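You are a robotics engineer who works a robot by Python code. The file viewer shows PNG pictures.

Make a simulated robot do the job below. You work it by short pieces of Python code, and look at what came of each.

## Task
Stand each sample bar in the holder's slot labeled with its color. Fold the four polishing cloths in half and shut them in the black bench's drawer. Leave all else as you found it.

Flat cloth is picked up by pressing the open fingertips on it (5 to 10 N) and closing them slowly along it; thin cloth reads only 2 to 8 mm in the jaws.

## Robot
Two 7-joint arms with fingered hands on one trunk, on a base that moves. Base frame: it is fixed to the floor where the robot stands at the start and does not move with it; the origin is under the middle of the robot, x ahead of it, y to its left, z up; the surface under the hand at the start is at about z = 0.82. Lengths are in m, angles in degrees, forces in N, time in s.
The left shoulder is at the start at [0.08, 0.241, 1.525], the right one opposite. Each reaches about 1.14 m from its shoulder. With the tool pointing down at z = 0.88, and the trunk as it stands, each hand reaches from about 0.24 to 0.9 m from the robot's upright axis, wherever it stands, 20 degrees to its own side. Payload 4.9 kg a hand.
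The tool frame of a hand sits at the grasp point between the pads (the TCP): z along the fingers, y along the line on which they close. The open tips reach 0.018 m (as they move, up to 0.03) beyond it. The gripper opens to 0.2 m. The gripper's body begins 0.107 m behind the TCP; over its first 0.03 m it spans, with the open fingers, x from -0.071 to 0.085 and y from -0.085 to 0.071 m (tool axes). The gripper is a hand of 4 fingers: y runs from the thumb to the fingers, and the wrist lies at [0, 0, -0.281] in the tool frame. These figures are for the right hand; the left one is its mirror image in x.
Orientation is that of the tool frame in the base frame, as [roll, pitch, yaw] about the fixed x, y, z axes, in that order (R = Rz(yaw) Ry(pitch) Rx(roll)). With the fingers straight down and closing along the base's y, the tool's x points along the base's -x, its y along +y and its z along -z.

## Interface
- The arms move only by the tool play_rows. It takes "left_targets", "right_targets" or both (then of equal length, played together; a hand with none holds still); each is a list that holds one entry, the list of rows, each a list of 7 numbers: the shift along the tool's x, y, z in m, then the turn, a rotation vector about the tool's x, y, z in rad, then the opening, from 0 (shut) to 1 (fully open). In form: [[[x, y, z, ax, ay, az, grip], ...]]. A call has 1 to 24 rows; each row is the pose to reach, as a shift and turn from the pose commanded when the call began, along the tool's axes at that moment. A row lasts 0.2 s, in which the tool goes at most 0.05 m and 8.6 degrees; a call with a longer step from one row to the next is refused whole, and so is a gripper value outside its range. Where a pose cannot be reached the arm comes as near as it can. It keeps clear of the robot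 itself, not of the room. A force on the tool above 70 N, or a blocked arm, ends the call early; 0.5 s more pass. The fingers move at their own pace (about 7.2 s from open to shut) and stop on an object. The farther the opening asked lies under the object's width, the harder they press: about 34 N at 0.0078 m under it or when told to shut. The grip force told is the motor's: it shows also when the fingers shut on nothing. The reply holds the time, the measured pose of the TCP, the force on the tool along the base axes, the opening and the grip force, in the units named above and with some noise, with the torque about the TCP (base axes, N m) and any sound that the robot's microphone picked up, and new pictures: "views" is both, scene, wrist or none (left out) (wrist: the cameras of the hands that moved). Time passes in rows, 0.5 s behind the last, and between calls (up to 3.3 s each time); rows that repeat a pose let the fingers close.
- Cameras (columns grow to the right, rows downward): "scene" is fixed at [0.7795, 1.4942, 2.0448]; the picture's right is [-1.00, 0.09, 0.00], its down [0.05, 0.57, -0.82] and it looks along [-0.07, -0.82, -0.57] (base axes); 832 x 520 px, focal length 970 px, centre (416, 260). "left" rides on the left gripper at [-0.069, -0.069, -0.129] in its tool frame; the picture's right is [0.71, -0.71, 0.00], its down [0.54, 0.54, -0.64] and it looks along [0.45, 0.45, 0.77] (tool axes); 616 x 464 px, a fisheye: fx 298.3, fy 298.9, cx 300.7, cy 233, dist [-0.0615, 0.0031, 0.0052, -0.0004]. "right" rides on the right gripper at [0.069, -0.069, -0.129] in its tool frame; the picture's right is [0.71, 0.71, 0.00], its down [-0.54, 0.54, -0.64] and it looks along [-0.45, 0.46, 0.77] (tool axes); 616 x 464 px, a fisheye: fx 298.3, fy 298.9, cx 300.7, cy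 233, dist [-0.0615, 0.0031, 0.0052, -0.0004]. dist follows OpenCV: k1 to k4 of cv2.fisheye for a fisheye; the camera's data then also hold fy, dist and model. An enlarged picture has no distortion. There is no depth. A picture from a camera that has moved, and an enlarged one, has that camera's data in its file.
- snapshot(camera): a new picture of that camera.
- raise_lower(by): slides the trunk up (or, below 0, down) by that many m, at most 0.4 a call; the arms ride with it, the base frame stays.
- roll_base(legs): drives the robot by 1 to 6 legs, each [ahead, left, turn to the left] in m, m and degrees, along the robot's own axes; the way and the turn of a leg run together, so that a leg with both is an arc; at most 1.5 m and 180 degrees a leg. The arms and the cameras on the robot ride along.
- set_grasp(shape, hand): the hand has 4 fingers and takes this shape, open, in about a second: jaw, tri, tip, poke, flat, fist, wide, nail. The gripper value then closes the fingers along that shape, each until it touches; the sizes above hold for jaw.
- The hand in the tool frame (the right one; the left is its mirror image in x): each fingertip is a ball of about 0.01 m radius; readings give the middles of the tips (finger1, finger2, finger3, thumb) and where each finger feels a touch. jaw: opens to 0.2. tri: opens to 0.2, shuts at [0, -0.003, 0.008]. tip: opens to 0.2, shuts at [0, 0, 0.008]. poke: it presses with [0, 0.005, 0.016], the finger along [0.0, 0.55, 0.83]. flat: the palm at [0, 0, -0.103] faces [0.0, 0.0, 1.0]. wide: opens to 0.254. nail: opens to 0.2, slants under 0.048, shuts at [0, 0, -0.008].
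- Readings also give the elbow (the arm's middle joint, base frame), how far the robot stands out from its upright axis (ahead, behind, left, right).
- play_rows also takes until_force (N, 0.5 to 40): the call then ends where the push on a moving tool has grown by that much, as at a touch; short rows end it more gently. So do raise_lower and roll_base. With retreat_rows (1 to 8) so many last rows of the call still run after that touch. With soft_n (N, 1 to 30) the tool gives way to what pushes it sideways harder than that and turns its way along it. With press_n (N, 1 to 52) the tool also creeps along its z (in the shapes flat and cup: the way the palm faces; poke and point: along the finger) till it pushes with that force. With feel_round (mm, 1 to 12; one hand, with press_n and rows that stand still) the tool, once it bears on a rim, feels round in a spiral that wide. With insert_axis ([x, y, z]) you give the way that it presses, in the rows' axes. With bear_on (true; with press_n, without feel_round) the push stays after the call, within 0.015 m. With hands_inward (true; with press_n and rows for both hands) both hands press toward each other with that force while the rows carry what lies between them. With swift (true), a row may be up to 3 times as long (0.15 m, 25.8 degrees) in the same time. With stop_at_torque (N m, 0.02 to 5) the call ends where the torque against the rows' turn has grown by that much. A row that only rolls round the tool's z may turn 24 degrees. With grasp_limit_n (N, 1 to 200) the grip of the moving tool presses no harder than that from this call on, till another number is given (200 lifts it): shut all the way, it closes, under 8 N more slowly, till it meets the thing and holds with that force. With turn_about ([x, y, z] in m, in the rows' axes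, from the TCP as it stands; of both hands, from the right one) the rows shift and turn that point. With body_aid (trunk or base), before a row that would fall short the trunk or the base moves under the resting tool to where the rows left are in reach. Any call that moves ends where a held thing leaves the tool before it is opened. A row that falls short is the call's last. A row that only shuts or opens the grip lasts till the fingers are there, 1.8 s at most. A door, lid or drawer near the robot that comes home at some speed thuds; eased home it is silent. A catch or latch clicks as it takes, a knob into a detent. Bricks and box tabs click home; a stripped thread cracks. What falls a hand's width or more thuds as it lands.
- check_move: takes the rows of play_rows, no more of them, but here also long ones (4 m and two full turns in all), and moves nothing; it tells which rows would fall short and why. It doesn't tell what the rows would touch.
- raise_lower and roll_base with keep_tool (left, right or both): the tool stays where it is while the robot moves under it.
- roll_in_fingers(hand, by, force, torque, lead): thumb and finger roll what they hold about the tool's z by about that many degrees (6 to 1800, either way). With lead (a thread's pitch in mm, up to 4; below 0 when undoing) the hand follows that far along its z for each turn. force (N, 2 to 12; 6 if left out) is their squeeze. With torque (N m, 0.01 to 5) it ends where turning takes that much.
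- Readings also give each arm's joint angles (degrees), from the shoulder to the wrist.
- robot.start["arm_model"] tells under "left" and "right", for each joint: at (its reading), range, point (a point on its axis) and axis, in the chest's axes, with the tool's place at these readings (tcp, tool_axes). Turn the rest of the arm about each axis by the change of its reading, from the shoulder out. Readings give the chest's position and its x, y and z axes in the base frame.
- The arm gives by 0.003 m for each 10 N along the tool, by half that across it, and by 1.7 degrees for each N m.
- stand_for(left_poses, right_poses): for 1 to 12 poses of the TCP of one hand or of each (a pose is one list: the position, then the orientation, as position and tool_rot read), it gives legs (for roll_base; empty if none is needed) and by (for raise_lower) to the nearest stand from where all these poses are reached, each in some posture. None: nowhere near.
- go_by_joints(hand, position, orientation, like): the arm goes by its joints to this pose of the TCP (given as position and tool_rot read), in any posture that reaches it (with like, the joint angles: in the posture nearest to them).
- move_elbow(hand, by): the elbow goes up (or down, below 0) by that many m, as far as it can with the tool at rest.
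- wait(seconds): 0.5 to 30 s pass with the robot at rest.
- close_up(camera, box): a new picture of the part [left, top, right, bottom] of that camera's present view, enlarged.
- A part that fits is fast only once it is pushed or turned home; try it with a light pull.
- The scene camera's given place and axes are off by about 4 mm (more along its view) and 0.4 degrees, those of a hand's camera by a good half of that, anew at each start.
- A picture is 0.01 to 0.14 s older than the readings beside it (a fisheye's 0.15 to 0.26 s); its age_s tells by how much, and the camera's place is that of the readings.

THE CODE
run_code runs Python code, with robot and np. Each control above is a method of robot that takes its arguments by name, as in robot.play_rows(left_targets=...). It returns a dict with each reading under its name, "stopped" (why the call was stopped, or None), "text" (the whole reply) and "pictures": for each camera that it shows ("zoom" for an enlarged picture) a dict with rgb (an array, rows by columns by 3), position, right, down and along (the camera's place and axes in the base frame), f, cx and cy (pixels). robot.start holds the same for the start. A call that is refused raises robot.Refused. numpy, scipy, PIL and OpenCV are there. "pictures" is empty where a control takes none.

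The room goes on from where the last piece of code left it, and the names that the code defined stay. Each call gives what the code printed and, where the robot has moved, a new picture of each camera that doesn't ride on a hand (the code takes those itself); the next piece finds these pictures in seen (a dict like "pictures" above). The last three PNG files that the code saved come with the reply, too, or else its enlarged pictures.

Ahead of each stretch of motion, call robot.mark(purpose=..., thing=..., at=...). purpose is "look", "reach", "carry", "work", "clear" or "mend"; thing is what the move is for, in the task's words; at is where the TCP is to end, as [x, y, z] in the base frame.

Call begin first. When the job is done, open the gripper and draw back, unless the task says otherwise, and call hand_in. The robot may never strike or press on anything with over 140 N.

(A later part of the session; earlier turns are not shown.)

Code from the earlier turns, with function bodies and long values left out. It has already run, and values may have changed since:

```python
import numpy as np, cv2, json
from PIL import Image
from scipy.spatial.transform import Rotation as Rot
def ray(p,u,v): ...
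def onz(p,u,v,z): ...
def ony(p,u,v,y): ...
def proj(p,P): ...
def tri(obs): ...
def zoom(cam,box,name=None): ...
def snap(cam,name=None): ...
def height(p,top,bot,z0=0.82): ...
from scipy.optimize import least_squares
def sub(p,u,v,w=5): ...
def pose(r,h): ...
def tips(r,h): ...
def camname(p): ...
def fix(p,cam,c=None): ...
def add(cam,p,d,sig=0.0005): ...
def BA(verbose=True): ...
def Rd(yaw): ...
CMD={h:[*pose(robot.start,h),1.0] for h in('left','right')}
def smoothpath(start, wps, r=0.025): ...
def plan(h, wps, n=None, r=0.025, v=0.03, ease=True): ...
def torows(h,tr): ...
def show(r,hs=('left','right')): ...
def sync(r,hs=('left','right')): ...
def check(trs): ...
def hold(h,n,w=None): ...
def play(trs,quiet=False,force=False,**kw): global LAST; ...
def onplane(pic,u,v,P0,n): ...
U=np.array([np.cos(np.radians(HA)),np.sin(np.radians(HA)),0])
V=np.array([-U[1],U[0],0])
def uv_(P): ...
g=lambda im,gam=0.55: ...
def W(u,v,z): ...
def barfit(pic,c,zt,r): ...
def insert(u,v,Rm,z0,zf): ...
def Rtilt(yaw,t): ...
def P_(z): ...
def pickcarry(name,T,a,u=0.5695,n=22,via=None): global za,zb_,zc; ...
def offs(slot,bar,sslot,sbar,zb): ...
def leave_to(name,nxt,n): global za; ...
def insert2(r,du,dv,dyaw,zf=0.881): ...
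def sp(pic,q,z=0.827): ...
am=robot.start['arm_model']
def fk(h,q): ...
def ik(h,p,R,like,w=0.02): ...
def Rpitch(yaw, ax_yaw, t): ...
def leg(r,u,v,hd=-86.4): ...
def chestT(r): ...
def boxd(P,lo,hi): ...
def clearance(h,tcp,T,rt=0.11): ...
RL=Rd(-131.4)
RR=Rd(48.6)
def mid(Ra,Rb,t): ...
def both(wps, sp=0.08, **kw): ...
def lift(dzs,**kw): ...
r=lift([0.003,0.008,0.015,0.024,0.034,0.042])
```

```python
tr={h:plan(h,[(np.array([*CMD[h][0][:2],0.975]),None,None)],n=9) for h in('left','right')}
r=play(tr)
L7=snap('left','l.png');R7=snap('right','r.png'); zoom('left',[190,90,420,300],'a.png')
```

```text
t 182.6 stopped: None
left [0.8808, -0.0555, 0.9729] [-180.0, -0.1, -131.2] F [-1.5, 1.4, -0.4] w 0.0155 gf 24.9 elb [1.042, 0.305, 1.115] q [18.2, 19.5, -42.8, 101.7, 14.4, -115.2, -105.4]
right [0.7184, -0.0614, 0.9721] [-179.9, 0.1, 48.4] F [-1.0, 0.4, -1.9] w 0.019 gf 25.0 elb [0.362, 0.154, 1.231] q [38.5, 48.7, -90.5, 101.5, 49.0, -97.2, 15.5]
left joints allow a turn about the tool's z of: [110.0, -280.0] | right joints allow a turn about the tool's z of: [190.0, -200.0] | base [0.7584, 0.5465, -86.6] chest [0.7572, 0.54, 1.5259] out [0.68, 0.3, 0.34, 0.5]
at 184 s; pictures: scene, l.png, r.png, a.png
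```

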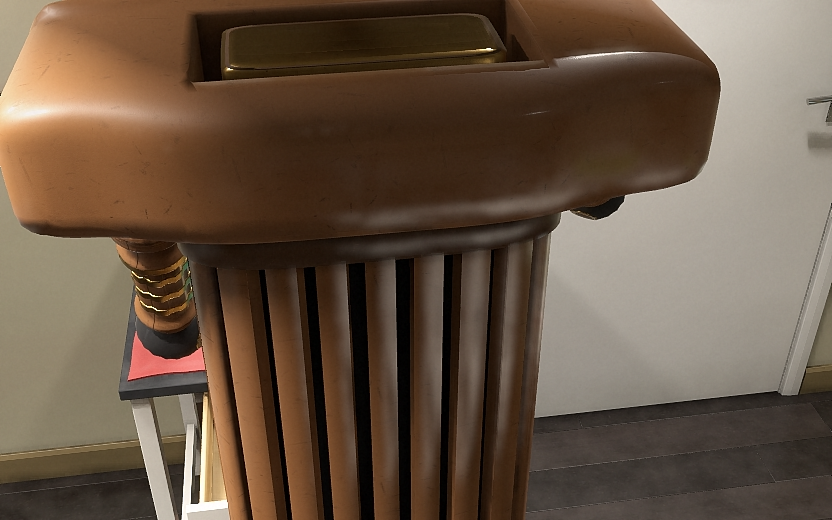

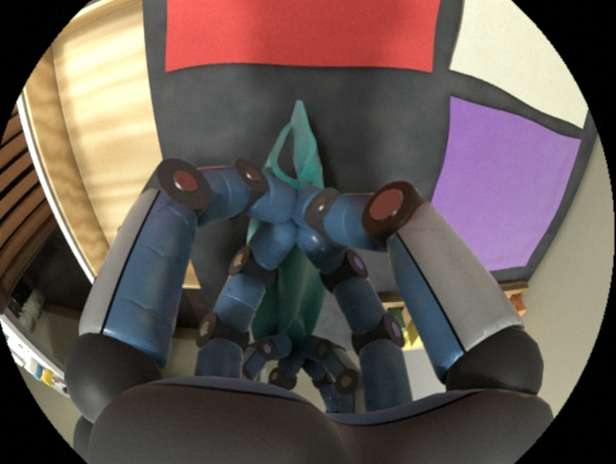

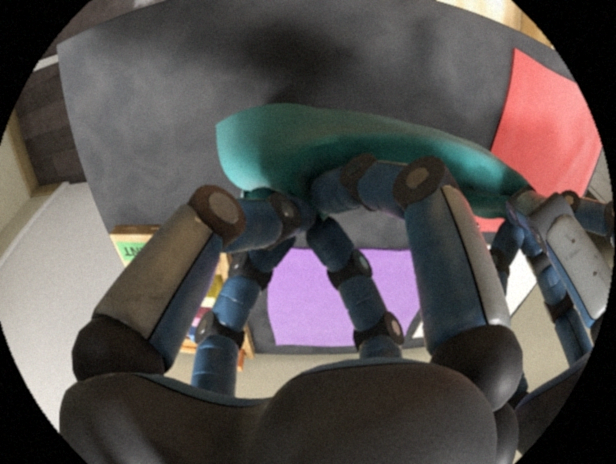

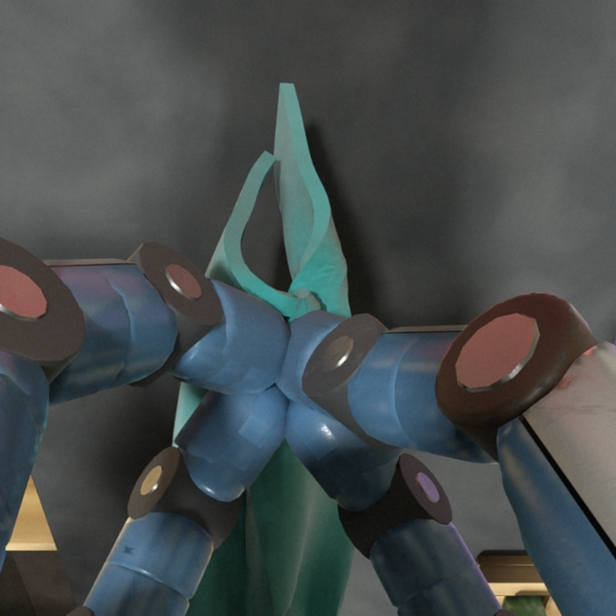

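```python
zz=zoom('left',[190,90,420,300])
for u0 in (0.90,0.91,0.92,0.93): print(u0,[uv_(onplane(zz,*q,W(u0,0,0),U)).round(3) for q in [(287,84),(268,153),(232,240),(324,210)]])
for v0 in (-0.11,-0.10,-0.09): print(v0,[uv_(onplane(fix(R7,'right'),*q,W(0,v0,0),V)).round(3) for q in [(218,124),(290,104),(380,117),(450,140),(520,180)]])
zoom('right',[190,80,540,260],'a.png'); print(uv_(pose(r,'left')[0]),uv_(pose(r,'right')[0]))
```

```text
0.9 [array([ 0.9  , -0.106,  0.803]), array([ 0.9  , -0.101,  0.885]), array([ 0.9  , -0.094,  0.947]), array([ 0.9  , -0.117,  0.929])]
0.91 [array([ 0.91 , -0.106,  0.843]), array([ 0.91 , -0.102,  0.914]), array([ 0.91 , -0.096,  0.968]), array([ 0.91 , -0.116,  0.952])]
0.92 [array([ 0.92 , -0.107,  0.884]), array([ 0.92 , -0.103,  0.944]), array([ 0.92 , -0.098,  0.989]), array([ 0.92 , -0.115,  0.976])]
0.93 [array([ 0.93 , -0.107,  0.925]), array([ 0.93 , -0.104,  0.973]), array([ 0.93, -0.1 ,  1.01]), array([ 0.93 , -0.114,  0.999])]
-0.11 [array([ 0.624, -0.11 ,  0.799]), array([ 0.7  , -0.11 ,  0.728]), array([ 0.806, -0.11 ,  0.773]), array([ 0.873, -0.11 ,  0.827]), array([ 0.922, -0.11 ,  0.903])]
-0.1 [array([ 0.633, -0.1  ,  0.83 ]), array([ 0.701, -0.1  ,  0.765]), array([ 0.797, -0.1  ,  0.806]), array([ 0.857, -0.1  ,  0.855]), array([ 0.902, -0.1  ,  0.923])]
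-0.09 [array([ 0.643, -0.09 ,  0.86 ]), array([ 0.703, -0.09 ,  0.803]), array([ 0.787, -0.09 ,  0.839]), array([ 0.842, -0.09 ,  0.882]), array([ 0.881, -0.09 ,  0.943])]
[ 0.8756 -0.1107  0.9729] [ 0.7131 -0.1064  0.9721]
at 185 s; pictures: a.png
```

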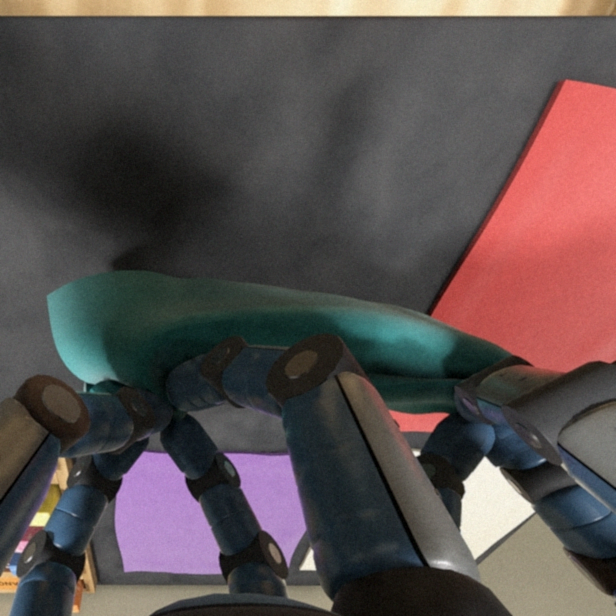

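```python
robot.mark(purpose='carry',thing='teal polishing cloth',at=list(W(0.826,0.20,0.737)))
sync(r)
tr=both([(0.752,0.070,0.965,None),(0.745,0.085,0.85,None),(0.745,0.125,0.80,None)],sp=0.0815,n=20,r=[0.05,0.015])
r=play(tr)
L8=snap('left','l.png');R8=snap('right','r.png'); zoom('left',[190,70,470,300],'a.png')
```

```text
t 189.2 stopped: None
left [0.817, 0.1771, 0.7997] [-180.0, -0.1, -131.2] F [-0.8, -0.8, 2.3] w 0.0155 gf 25.5 elb [1.173, 0.391, 1.12] q [68.3, 28.4, -129.5, 108.9, 21.3, -89.8, -69.8]
right [0.6541, 0.1664, 0.7994] [-179.9, 0.1, 48.3] F [0.3, 0.0, 0.3] w 0.019 gf 25.3 elb [0.276, 0.306, 1.18] q [68.6, 43.0, -134.3, 113.1, 29.4, -81.4, 24.7]
left joints allow a turn about the tool's z of: [160.0, -260.0] | right joints allow a turn about the tool's z of: [170.0, -230.0] | base [0.7584, 0.5465, -86.6] chest [0.757, 0.5426, 1.5261] out [0.44, 0.3, 0.49, 0.58]
at 190 s; pictures: scene, l.png, r.png, a.png
```

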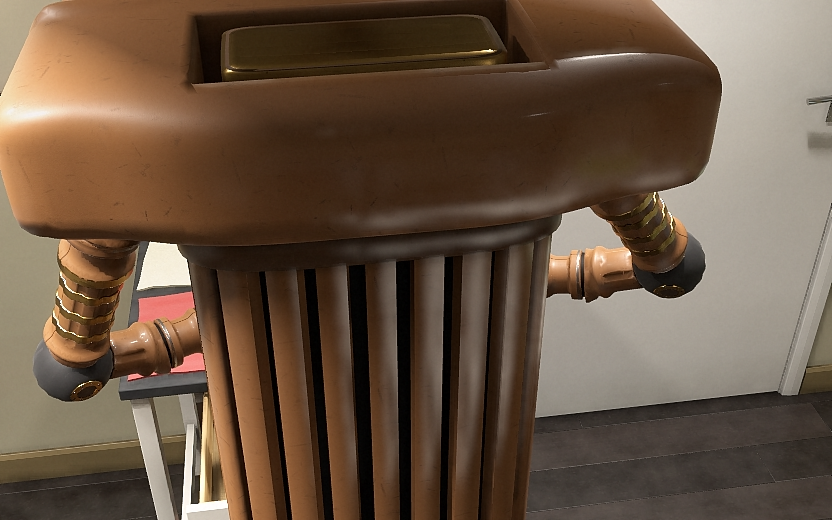

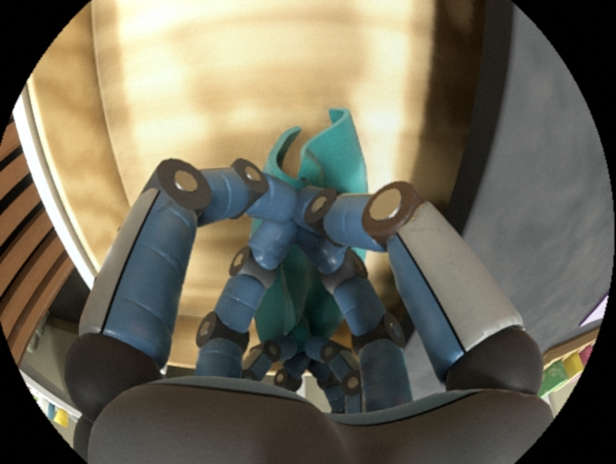

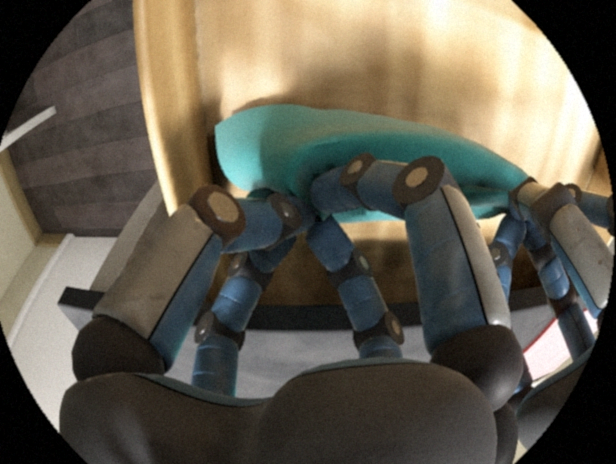

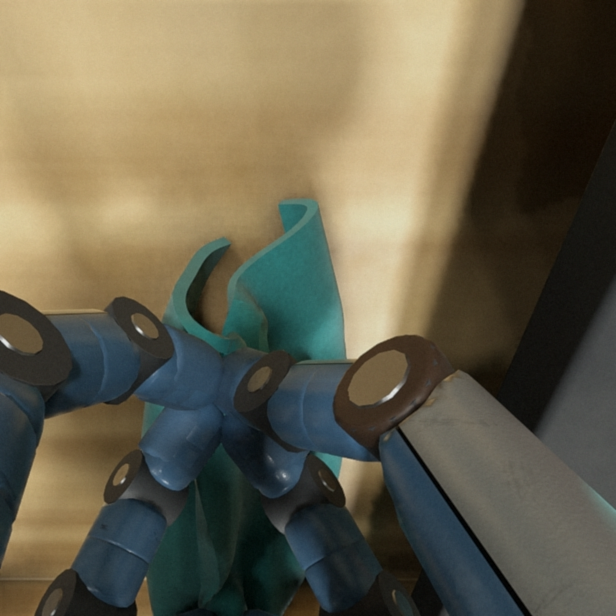

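```python
zz=zoom('left',[190,70,470,300])
print([uv_(onz(zz,*q,0.714)).round(3) for q in [(280,203),(230,240)]])
tr=both([(0.745,0.165,0.803,None),(0.745,0.192,0.785,None)],sp=0.0815,n=7,r=0.015)
r=play(tr)
L8=snap('left','l.png');R8=snap('right','r.png'); zz=zoom('left',[190,70,470,300],'a.png')
```

```text
[array([0.863, 0.105, 0.714]), array([0.848, 0.126, 0.714])]
t 191.6 stopped: None
left [0.8131, 0.2443, 0.7846] [179.9, 0.2, -131.7] F [-0.8, -1.0, 2.1] w 0.0155 gf 24.9 elb [1.193, 0.4, 1.127] q [70.8, 31.4, -140.7, 112.1, 19.4, -87.0, -61.9]
right [0.6498, 0.2334, 0.785] [-179.9, 0.1, 48.3] F [0.6, -0.5, -1.9] w 0.019 gf 24.8 elb [0.263, 0.329, 1.18] q [72.8, 43.8, -144.7, 116.5, 23.9, -79.5, 30.5]
left joints allow a turn about the tool's z of: [160.0, -240.0] | right joints allow a turn about the tool's z of: [150.0, -230.0] | base [0.7584, 0.5465, -86.6] chest [0.757, 0.5432, 1.5254] out [0.38, 0.3, 0.5, 0.59]
at 192 s; pictures: scene, l.png, r.png, a.png
```

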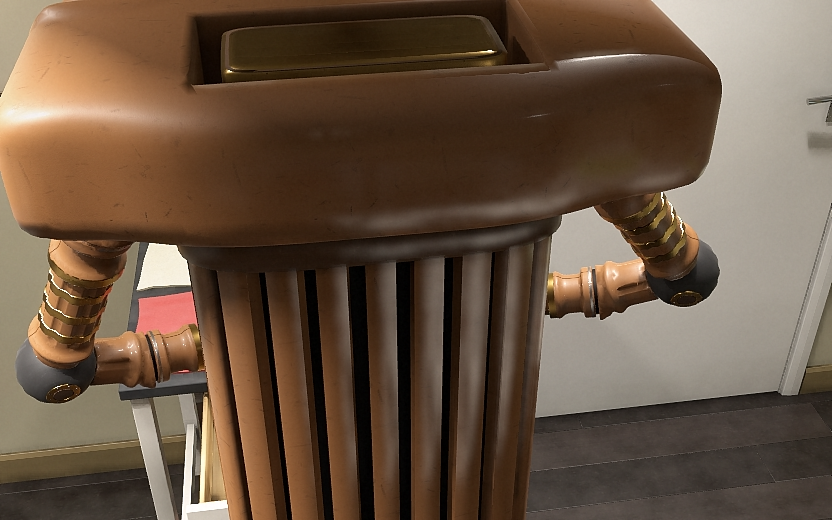

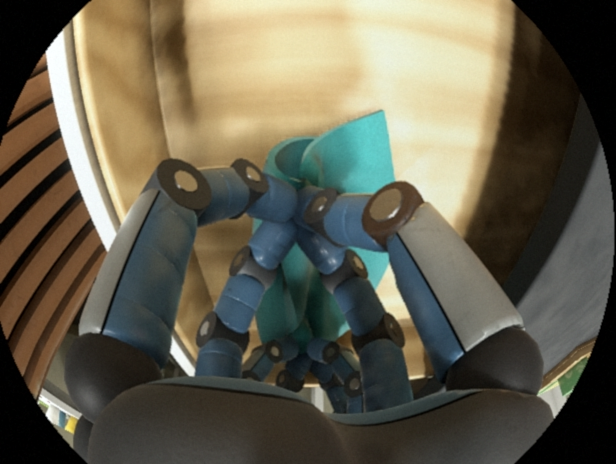

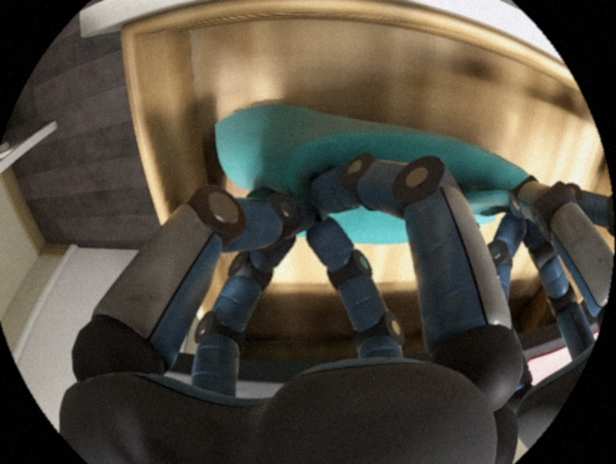

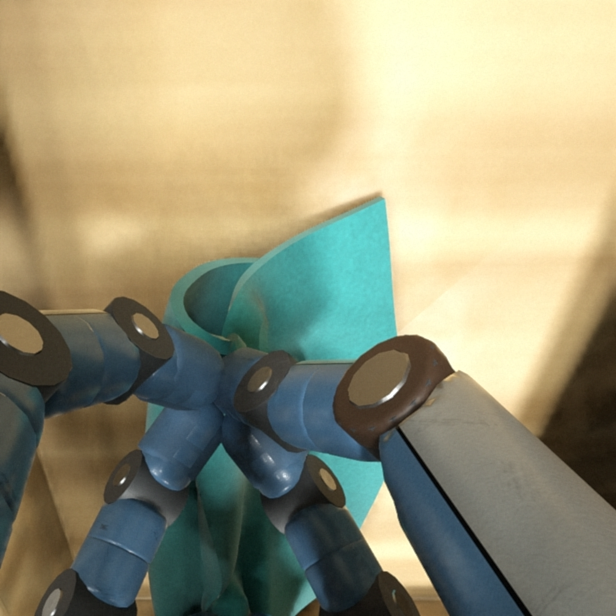

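```python
print([uv_(onz(zz,*q,0.715)).round(3) for q in [(384,198),(397,340),(384,480),(345,550)]])
zr=zoom('right',[190,80,540,280],'a.png')
print([uv_(onz(fix(R8,'right'),*q,0.715)).round(3) for q in [(380,243),(490,222)]])
check(both([(0.745,0.228,0.755,None),(0.745,0.232,0.738,None)],sp=0.0815,n=7,r=0.015))
```

```text
[array([0.869, 0.136, 0.715]), array([0.809, 0.118, 0.715]), array([0.718, 0.107, 0.715]), array([0.653, 0.119, 0.715])]
[array([0.737, 0.11 , 0.715]), array([0.854, 0.137, 0.715])]
right hand would fall short: row 4, 5, 6, 7 (row 4: joint 3 at its end (1 is at the shoulder); short by 0.014 m and 0.0 degrees; another posture of the arm reaches the last pose; with body_aid the robot looks for a place from which the rows are in reach)
left fingertips at the last pose, as now bent (base frame): [[0.819, 0.297, 0.737], [0.8, 0.295, 0.734], [0.799, 0.278, 0.736], [0.813, 0.282, 0.733]]
right fingertips at the last pose, as now bent (base frame): [[0.663, 0.287, 0.735], [0.662, 0.26, 0.734], [0.637, 0.259, 0.736], [0.647, 0.274, 0.735]]
at 192 s; pictures: scene, a.png
```

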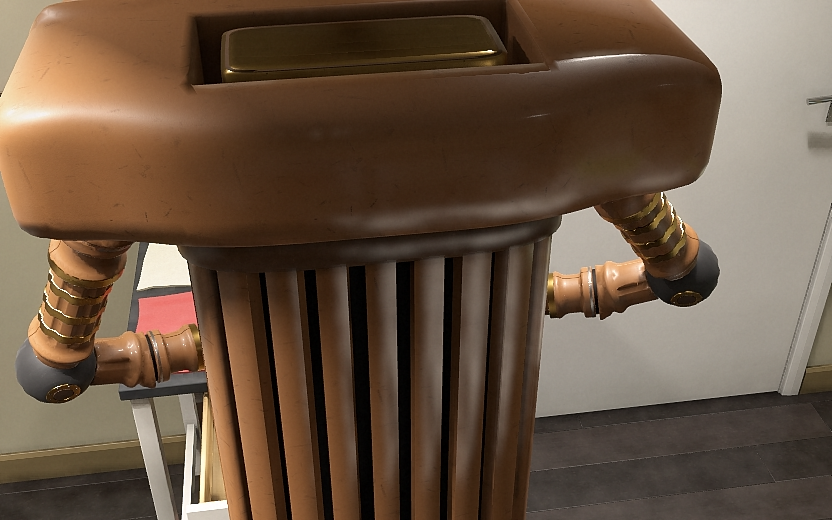

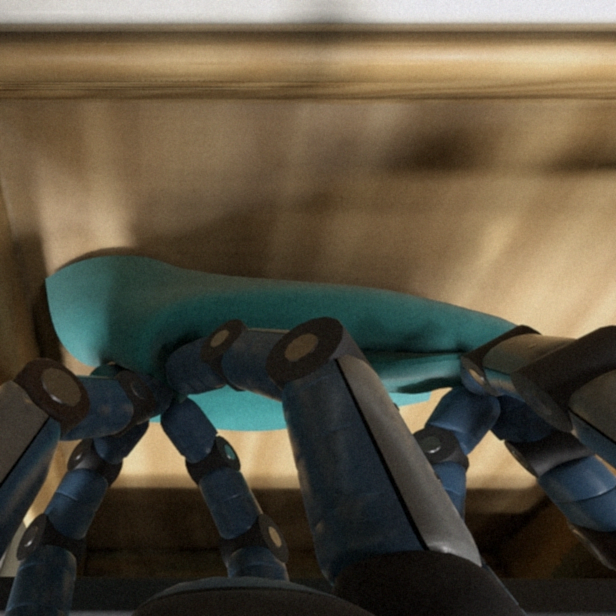

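```python
cp,cR=chestT(r)
def family(h,pos,Rm,q0,dzs):
    lo,hi=np.array(am[h]['range']).T; q=np.array(q0,float); e0=fk(h,q)[2][3][2]
    for dz in dzs:
        def f(q):
            t,T,o=fk(h,q); return np.concatenate([(t-cR.T@(pos-cp))*10,Rot.from_matrix(T@(cR.T@Rm).T).as_rotvec()*3,[(o[3][2]-e0-dz)*3]])
        q=least_squares(f,q).x; print(dz,q.round(0),fk(h,q)[2][3].round(2))
family('right',W(0.6635,0.232,0.738),RR,r['right_joint angles'],[0,-0.02,-0.04,-0.06])
family('right',W(0.6635,0.232,0.738),RR,r['right_joint angles'],[0.02,0.04,0.06])
```

```text
0 [  70.   44. -151.  112.   21.  -72.   36.] [ 0.19 -0.5  -0.34]
-0.02 [  82.   40. -153.  112.   18.  -75.   27.] [ 0.13 -0.49 -0.36]
-0.04 [  97.   36. -157.  112.   13.  -78.   16.] [ 0.07 -0.47 -0.38]
-0.06 [ 126.   31. -169.  112.    6.  -81.   -2.] [-0.03 -0.4  -0.4 ]
0.02 [  61.   48. -150.  112.   23.  -69.   44.] [ 0.24 -0.5  -0.32]
0.04 [  53.   52. -150.  112.   25.  -66.   52.] [ 0.29 -0.49 -0.3 ]
0.06 [  45.   55. -151.  112.   26.  -63.   60.] [ 0.34 -0.47 -0.28]
at 192 s; pictures: none, as the robot has not moved
```

```python
def tiltv(Rm,t): return Rot.from_rotvec(U*np.radians(t)).as_matrix()@Rm   # t>0: fingers point toward +v
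print(tiltv(RR,8)[:,2]@V)
def both(wps,sp=0.0815,**kw):
    # wps: (u,v,z,width,tilt)
    o={}
    for h,sg,Rm in(('left',1,RL),('right',-1,RR)):
        o[h]=plan(h,[(W(w[0]+sg*sp,w[1],w[2]),tiltv(Rm,w[4] if len(w)>4 else 0),w[3]) for w in wps],**kw)
    return o
tr=both([(0.745,0.215,0.757,None,5),(0.745,0.234,0.741,None,9)],n=7,r=0.015)
r=play(tr,until_force=6)
L8=snap('left','l.png');R8=snap('right','r.png'); zz=zoom('left',[190,70,470,300],'a.png')
```

```text
0.13917310096006535
t 194.8 stopped: None
left [0.8107, 0.2866, 0.7409] [173.7, 6.3, -131.9] F [-1.0, -1.4, 2.4] w 0.0154 gf 24.9 elb [1.181, 0.408, 1.12] q [71.9, 29.5, -142.3, 105.0, 26.1, -84.3, -64.6]
right [0.6476, 0.275, 0.7407] [-173.4, -6.3, 48.0] F [0.4, 0.8, 0.2] w 0.019 gf 25.2 elb [0.277, 0.331, 1.169] q [71.9, 41.7, -145.6, 109.0, 31.8, -76.8, 27.2]
left joints allow a turn about the tool's z of: [150.0, -240.0] | right joints allow a turn about the tool's z of: [150.0, -220.0] | base [0.7584, 0.5465, -86.6] chest [0.757, 0.5432, 1.5255] out [0.36, 0.3, 0.49, 0.57]
at 195 s; pictures: scene, l.png, r.png, a.png
```

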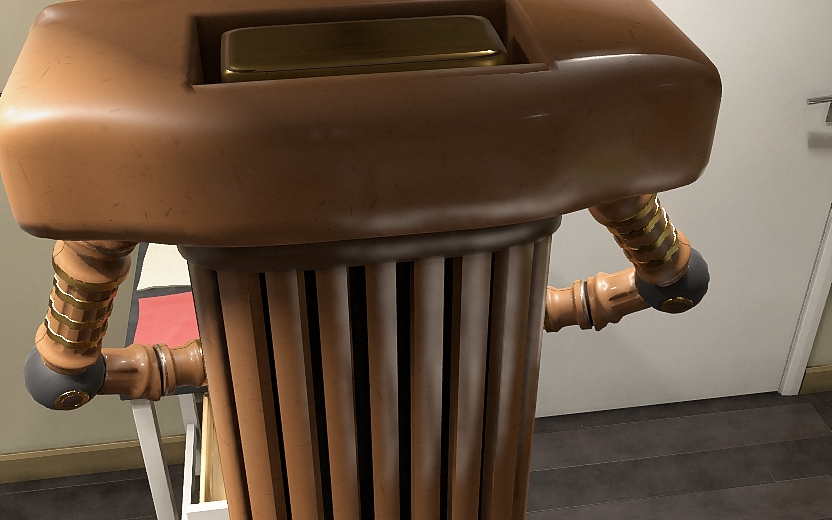

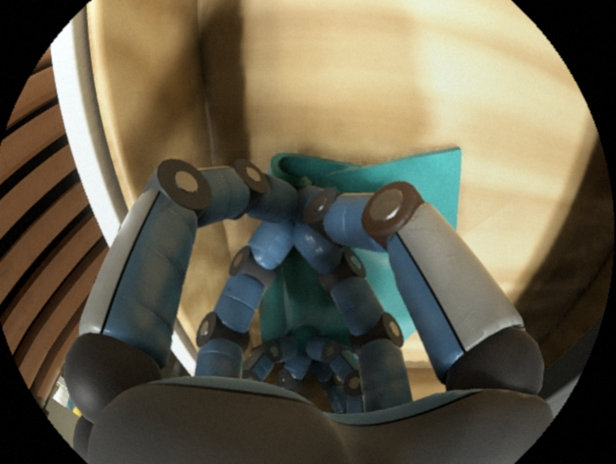

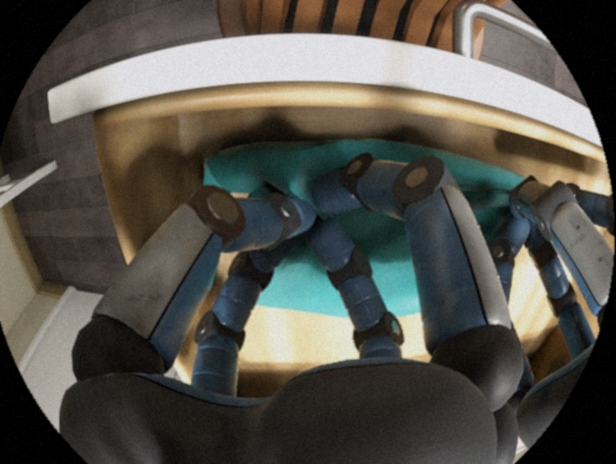

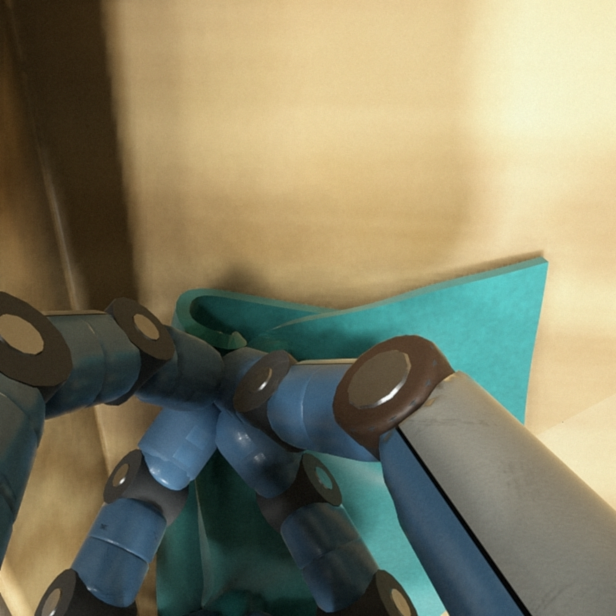

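```python
robot.mark(purpose='clear',thing='teal polishing cloth',at=list(W(0.826,0.18,0.87)))
r=play({h:hold(h,2,0.055) for h in('left','right')},quiet=True)
snap('left','a.png')
tr=both([(0.745,0.230,0.78,0.06,8),(0.755,0.17,0.90,0.06,0)],n=8,r=0.02)
r=play(tr)
L9=snap('left','l.png');R9=snap('right','r.png')
```

```text
t 198.1 stopped: None
left [0.8242, 0.2236, 0.8999] [179.8, 0.3, -131.5] F [-0.9, 0.9, -0.8] w 0.0602 gf 0.1 elb [1.21, 0.371, 1.142] q [66.5, 34.7, -130.9, 126.1, 26.1, -100.7, -59.7]
right [0.6619, 0.2121, 0.8998] [179.9, -0.2, 48.5] F [-0.5, 0.8, -0.9] w 0.0593 gf 0.0 elb [0.257, 0.308, 1.193] q [70.3, 45.8, -134.7, 129.8, 30.6, -93.2, 31.4]
left joints allow a turn about the tool's z of: [170.0, -250.0] | right joints allow a turn about the tool's z of: [160.0, -250.0] | base [0.7584, 0.5465, -86.6] chest [0.7571, 0.5426, 1.5253] out [0.4, 0.3, 0.52, 0.6]
at 198 s; pictures: scene, a.png, l.png, r.png
```

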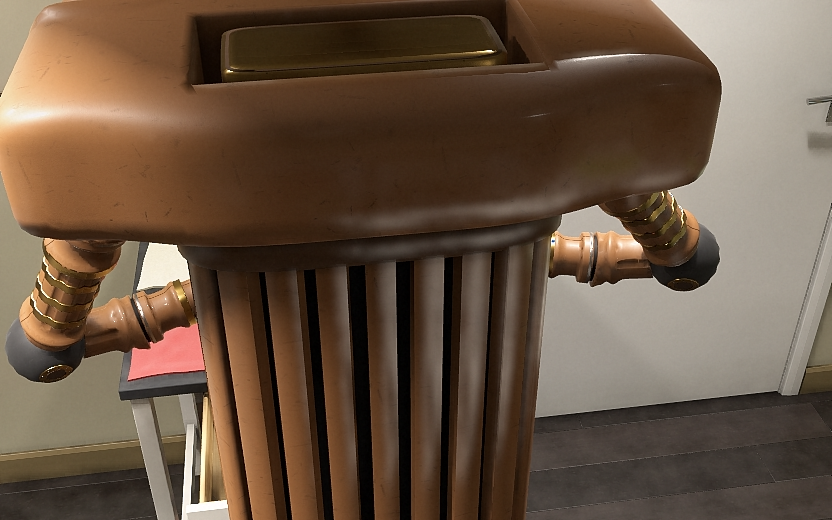

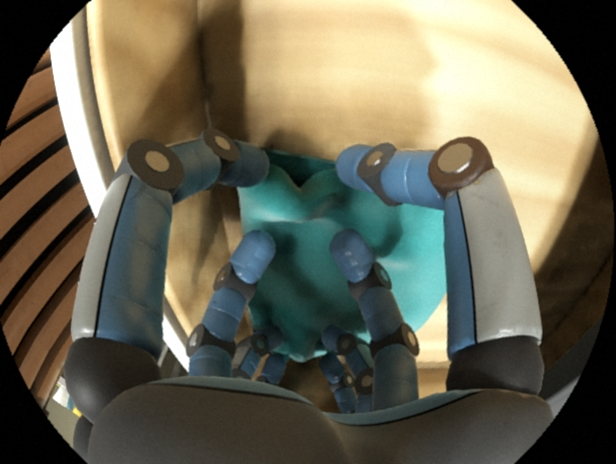

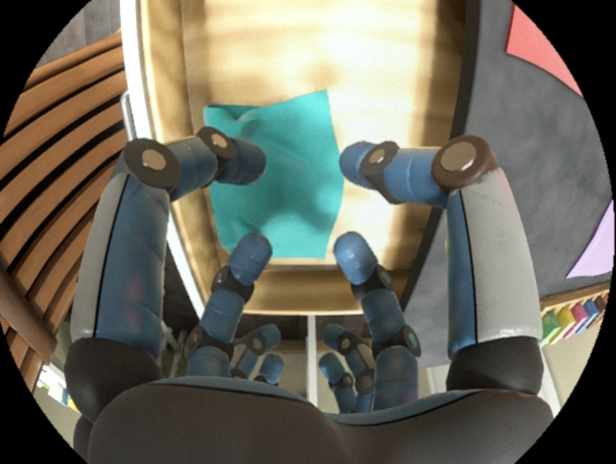

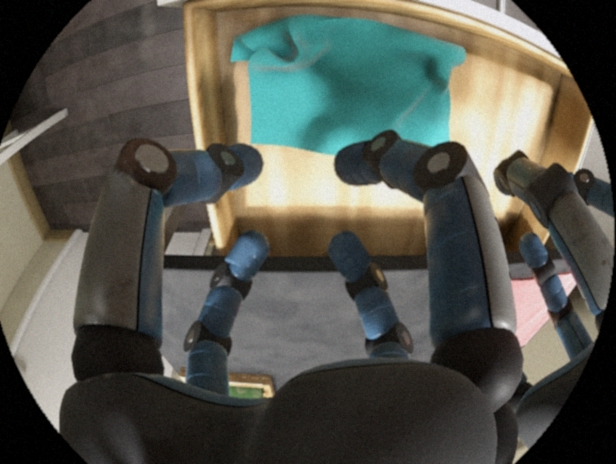

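```python
def ortho(p,z,u0,u1,v0,v1,res=0.0005):
    us=np.arange(u1,u0,-res); vs=np.arange(v0,v1,res); UU,VV=np.meshgrid(us,vs)
    P=UU.reshape(-1,1)*U+VV.reshape(-1,1)*V+[0,0,z]; q=proj(p,P).astype(np.float32).reshape(*UU.shape,2)
    im=cv2.remap(p['rgb'],q[...,0],q[...,1],cv2.INTER_LINEAR).copy()
    for u in np.arange(np.ceil(u0*20)/20,u1,0.05):
        x=int((u1-u)/res); im[:,x:x+1]=(im[:,x:x+1]*0.6).astype(np.uint8); cv2.putText(im,'%.2f'%u,(x+2,12),0,0.4,(255,0,0),1)
    for v in np.arange(np.ceil(v0*20)/20,v1,0.05):
        y=int((v-v0)/res); im[y:y+1]=(im[y:y+1]*0.6).astype(np.uint8); cv2.putText(im,'%.2f'%v,(2,y-2),0,0.4,(255,0,0),1)
    return im
zl_=zoom('left',[180,70,370,280],'a.png'); zr_=zoom('right',[215,0,485,190],'b.png')
Image.fromarray(np.vstack([ortho(zl_,0.718,0.57,0.95,0.07,0.31),ortho(fix(zr_,'right'),0.718,0.57,0.95,0.07,0.31)])).save('c.png')
```

```text
at 198 s; pictures: a.png, b.png, c.png
```

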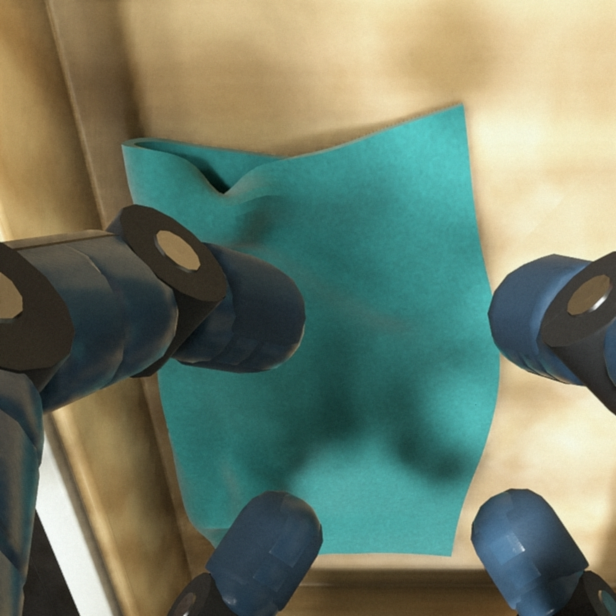

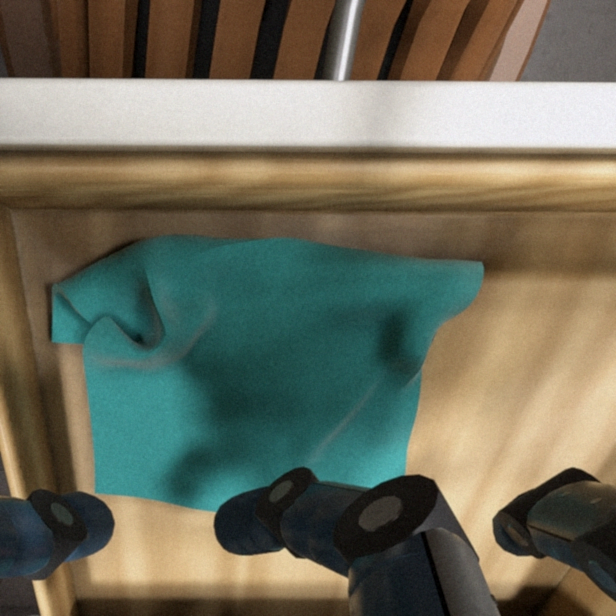

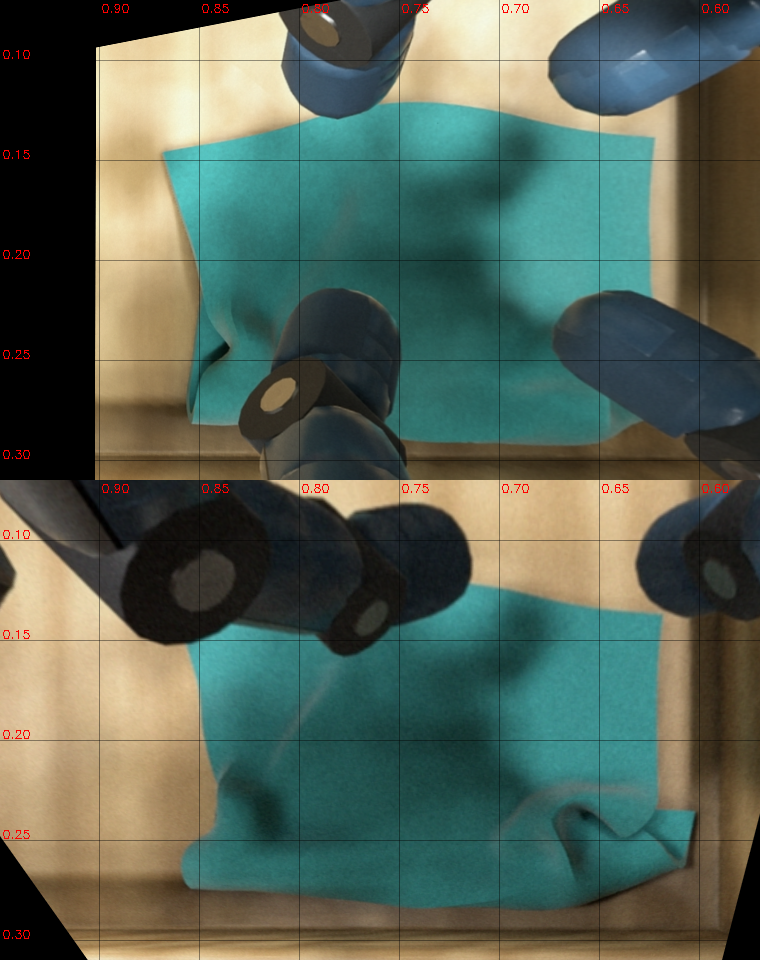

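```python
robot.mark(purpose='mend',thing='teal polishing cloth',at=list(W(0.8265,0.166,0.733)))
sync(r)
tr={'left':plan('left',[(W(0.8265,0.166,0.78),RL,0.044),(W(0.8265,0.166,0.740),RL,0.044)],n=9),'right':plan('right',[(W(0.6635,0.161,0.78),RR,0.044),(W(0.6635,0.161,0.740),RR,0.044)],n=9)}
r=play(tr)
r=play({h:hold(h,9) for h in('left','right')},press_n=7)
snap('left','l.png');snap('right','r.png')
```

```text
t 200.5 stopped: None
left [0.8143, 0.2163, 0.7403] [-179.9, 0.0, -131.5] F [-1.2, 1.2, 2.6] w 0.0434 gf 0.0 elb [1.182, 0.381, 1.126] q [65.4, 30.8, -136.4, 103.4, 20.7, -80.7, -63.1]
right [0.6504, 0.2018, 0.74] [-179.8, 0.4, 48.5] F [0.0, 1.2, 2.0] w 0.0438 gf 0.1 elb [0.283, 0.321, 1.169] q [70.0, 41.4, -141.5, 107.4, 24.9, -74.6, 26.9]
left joints allow a turn about the tool's z of: [160.0, -250.0] | right joints allow a turn about the tool's z of: [160.0, -230.0] | base [0.7584, 0.5465, -86.6] chest [0.757, 0.5428, 1.5259] out [0.41, 0.3, 0.49, 0.57]
t 202.7 stopped: None
left [0.8142, 0.2165, 0.7327] [-179.9, 0.0, -131.5] F [-1.3, 0.1, 1.6] w 0.0434 gf 0.0 elb [1.18, 0.381, 1.126] q [65.1, 30.6, -136.5, 102.2, 20.6, -79.7, -63.1]
right [0.651, 0.2019, 0.7271] [-179.8, 0.4, 48.5] F [-0.9, 1.8, 2.7] w 0.0438 gf 0.0 elb [0.287, 0.321, 1.166] q [69.6, 40.8, -141.7, 105.3, 24.6, -73.2, 26.6]
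left_mean force: [-1.4, 0.29, 1.95] | right_mean force: [0.07, 0.52, 0.95] | left joints allow a turn about the tool's z of: [160.0, -250.0] | right joints allow a turn about the tool's z of: [160.0, -230.0] | base [0.7584, 0.5465, -86.6] chest [0.7571, 0.543, 1.5259] out [0.41, 0.3, 0.49, 0.56]
at 203 s; pictures: scene, l.png, r.png
```

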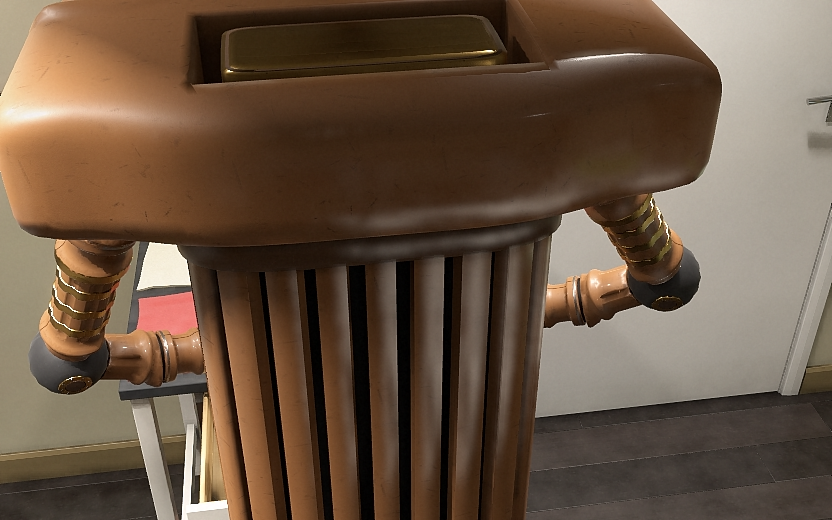

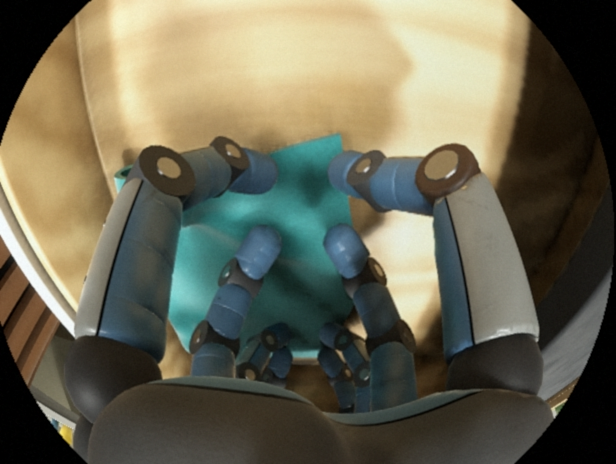

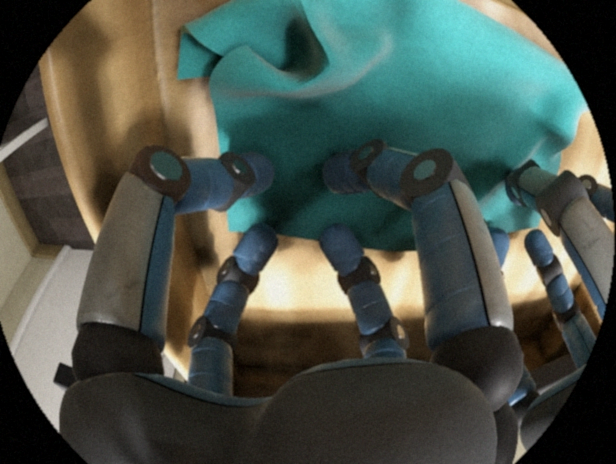

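```python
r=play({h:hold(h,9) for h in('left','right')},press_n=8)
if min(r['left_force'][2],r['right_force'][2])<5: r=play({h:hold(h,6) for h in('left','right')},press_n=8)
assert min(r['left_force'][2],r['right_force'][2])>5
r=play({h:hold(h,4,0.0) for h in('left','right')},press_n=8)
print(r['left_fingertips'],r['right_fingertips'])
snap('left','l.png');snap('right','r.png')
```

```text
t 205.0 stopped: None
left [0.8149, 0.2165, 0.7259] [-179.8, 0.0, -131.5] F [-0.2, -0.7, 8.0] w 0.0434 gf 0.0 elb [1.178, 0.38, 1.125] q [64.8, 30.4, -136.4, 101.1, 20.6, -78.9, -63.2]
right [0.6512, 0.2022, 0.726] [-179.9, 0.5, 48.5] F [-2.2, 0.2, 8.9] w 0.0438 gf 0.0 elb [0.2879, 0.321, 1.166] q [69.6, 40.7, -141.8, 105.1, 24.5, -73.1, 26.7]
left_mean force: [-0.99, -0.01, 3.86] | right_mean force: [-1.42, 0.48, 7.31] | left joints allow a turn about the tool's z of: [160.0, -250.0] | right joints allow a turn about the tool's z of: [160.0, -230.0] | base [0.7584, 0.5465, -86.6] chest [0.7572, 0.5435, 1.526] out [0.41, 0.3, 0.49, 0.56]
t 207.9 stopped: None
left [0.8125, 0.2166, 0.7265] [179.9, -0.2, -131.6] F [-3.6, -1.6, 9.5] w 0.0056 gf 24.7 elb [1.178, 0.38, 1.125] q [64.7, 30.4, -136.4, 101.2, 20.7, -78.7, -63.3]
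right [0.6528, 0.2022, 0.7267] [179.9, 0.1, 48.7] F [3.4, -0.2, 6.7] w 0.0072 gf 25.0 elb [0.287, 0.321, 1.166] q [69.6, 40.8, -141.7, 105.2, 24.8, -72.7, 26.4]
left_mean force: [-4.22, -0.81, 7.27] | right_mean force: [3.14, -0.24, 6.3] | left joints allow a turn about the tool's z of: [160.0, -250.0] | right joints allow a turn about the tool's z of: [160.0, -230.0] | base [0.7584, 0.5465, -86.6] chest [0.7572, 0.5437, 1.526] out [0.41, 0.3, 0.49, 0.56]
[[-0.0108, 0.0004, 0.0077], [0.0018, 0.0135, 0.0075], [0.0171, -0.0006, 0.0076], [-0.0006, -0.0077, 0.0065]] [[0.0149, 0.0017, 0.0082], [0.0005, 0.0184, 0.0074], [-0.0121, 0.0022, 0.0077], [0.0006, -0.0118, 0.0077]]
at 208 s; pictures: scene, l.png, r.png
```

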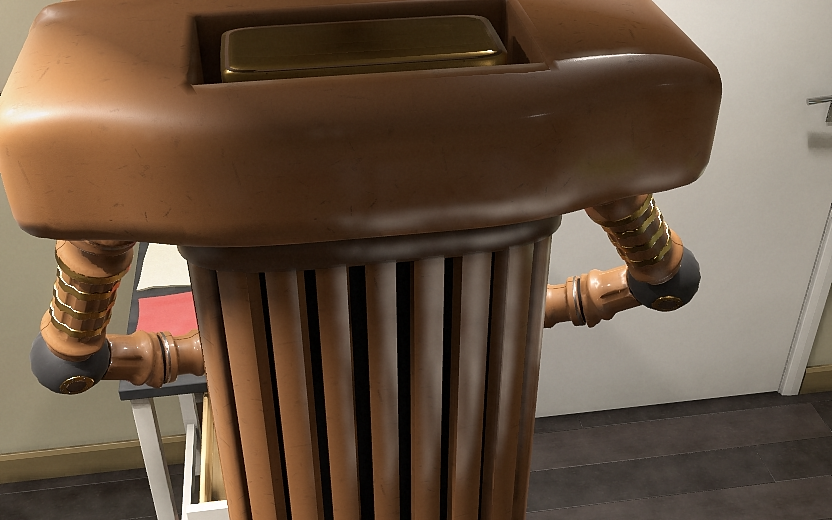

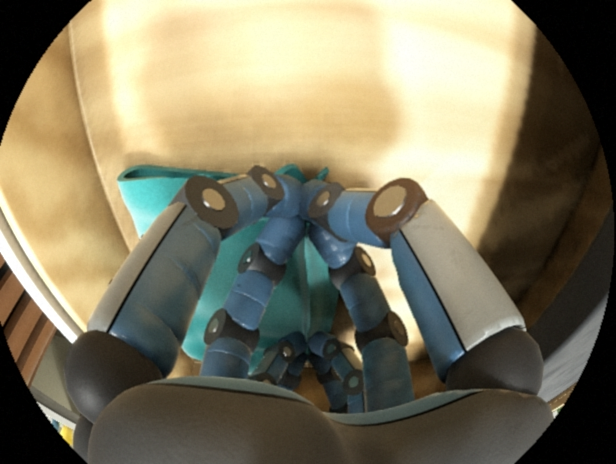

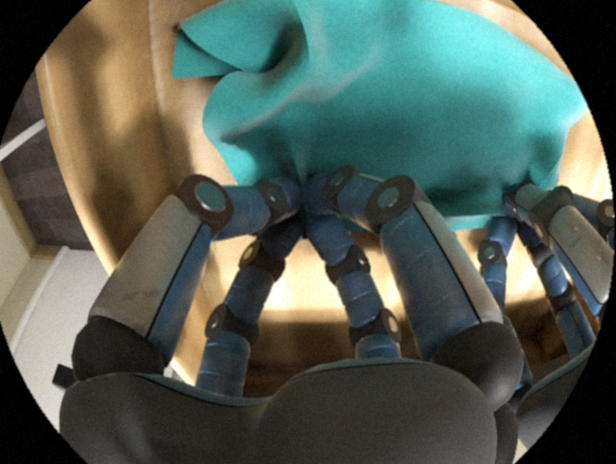

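```python
tr=both([(0.745,0.163,0.76,None),(0.745,0.15,0.88,None),(0.745,0.075,0.968,None)],sp=0.079,n=16,r=[0.01,0.05])
r=play(tr)
L8=snap('left','l.png');R8=snap('right','r.png'); zz=zoom('left',[190,70,420,300],'a.png')
```

```text
t 211.5 stopped: None
left [0.8193, 0.1266, 0.9655] [-179.7, 0.2, -131.1] F [-2.3, 0.8, 0.0] w 0.0055 gf 25.1 elb [1.192, 0.291, 1.165] q [50.0, 37.9, -107.5, 123.1, 37.2, -106.3, -60.9]
right [0.659, 0.1154, 0.9641] [-179.9, 0.0, 48.6] F [-0.5, 1.7, -2.1] w 0.0066 gf 25.2 elb [0.273, 0.263, 1.203] q [63.0, 46.2, -115.1, 127.5, 41.5, -100.3, 24.9]
left joints allow a turn about the tool's z of: [160.0, -250.0] | right joints allow a turn about the tool's z of: [170.0, -240.0] | base [0.7584, 0.5465, -86.6] chest [0.7571, 0.5412, 1.5254] out [0.5, 0.3, 0.5, 0.59]
at 213 s; pictures: scene, l.png, r.png, a.png
```

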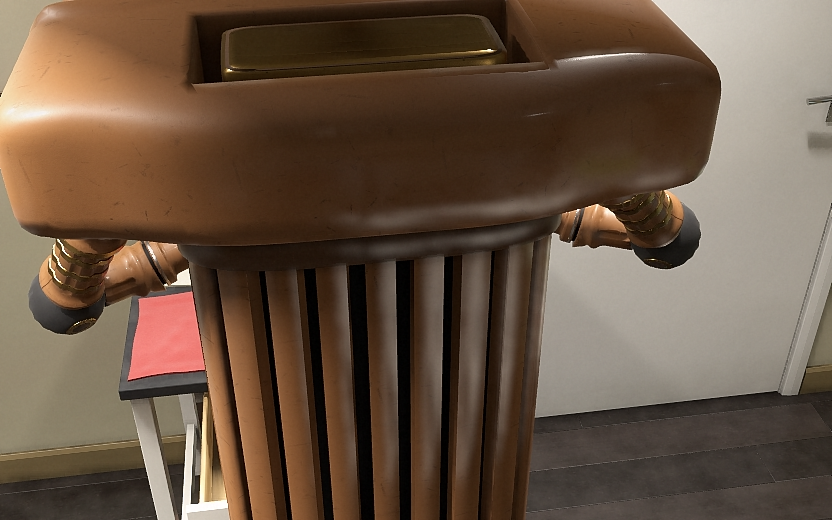

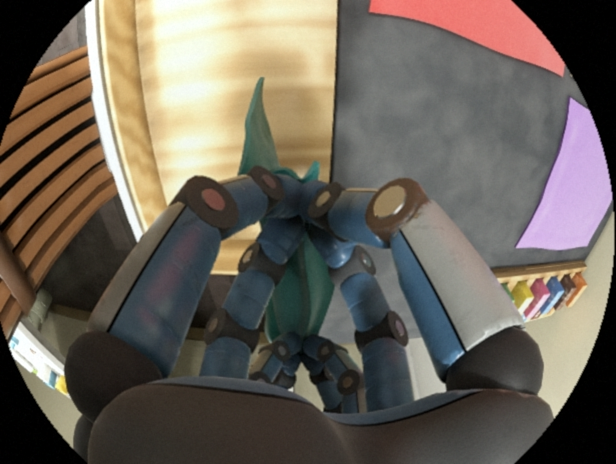

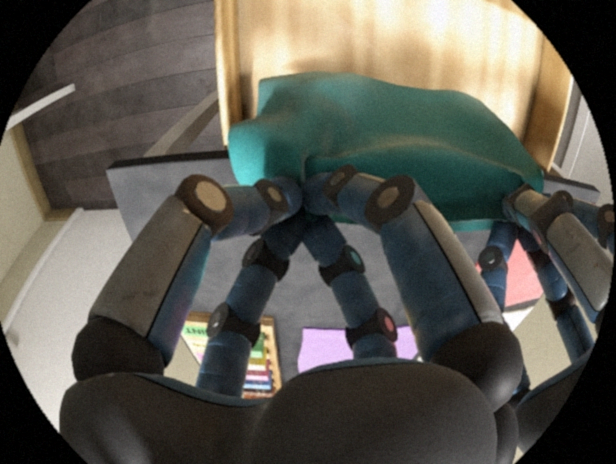

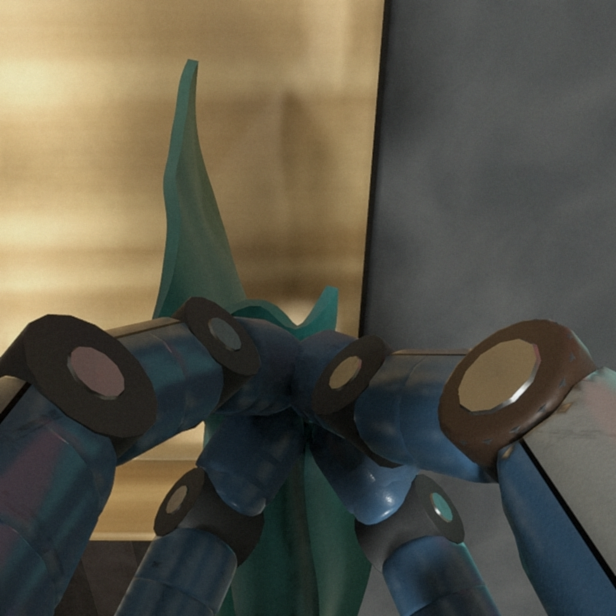

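```python
zr=zoom('right',[215,50,560,240],'b.png')
X,e=tri([(zz,193,60),(fix(R8,'right'),470,97)]);print(uv_(X),e)
for z in (0.71,0.725,0.74): print(z,uv_(onz(zz,193,60,z)).round(3),[uv_(onz(fix(R8,'right'),*q,z)).round(3) for q in [(260,82),(330,72),(420,88),(470,97)]])
```

```text
[0.871  0.1182 0.7715] [0.0019, 0.0019]
0.71 [0.862 0.128 0.71 ] [array([0.613, 0.1  , 0.71 ]), array([0.702, 0.114, 0.71 ]), array([0.826, 0.104, 0.71 ]), array([0.909, 0.106, 0.71 ])]
0.725 [0.864 0.126 0.725] [array([0.615, 0.103, 0.725]), array([0.701, 0.116, 0.725]), array([0.819, 0.107, 0.725]), array([0.9  , 0.109, 0.725])]
0.74 [0.867 0.124 0.74 ] [array([0.617, 0.105, 0.74 ]), array([0.699, 0.118, 0.74 ]), array([0.813, 0.109, 0.74 ]), array([0.89 , 0.111, 0.74 ])]
at 213 s; pictures: b.png
```

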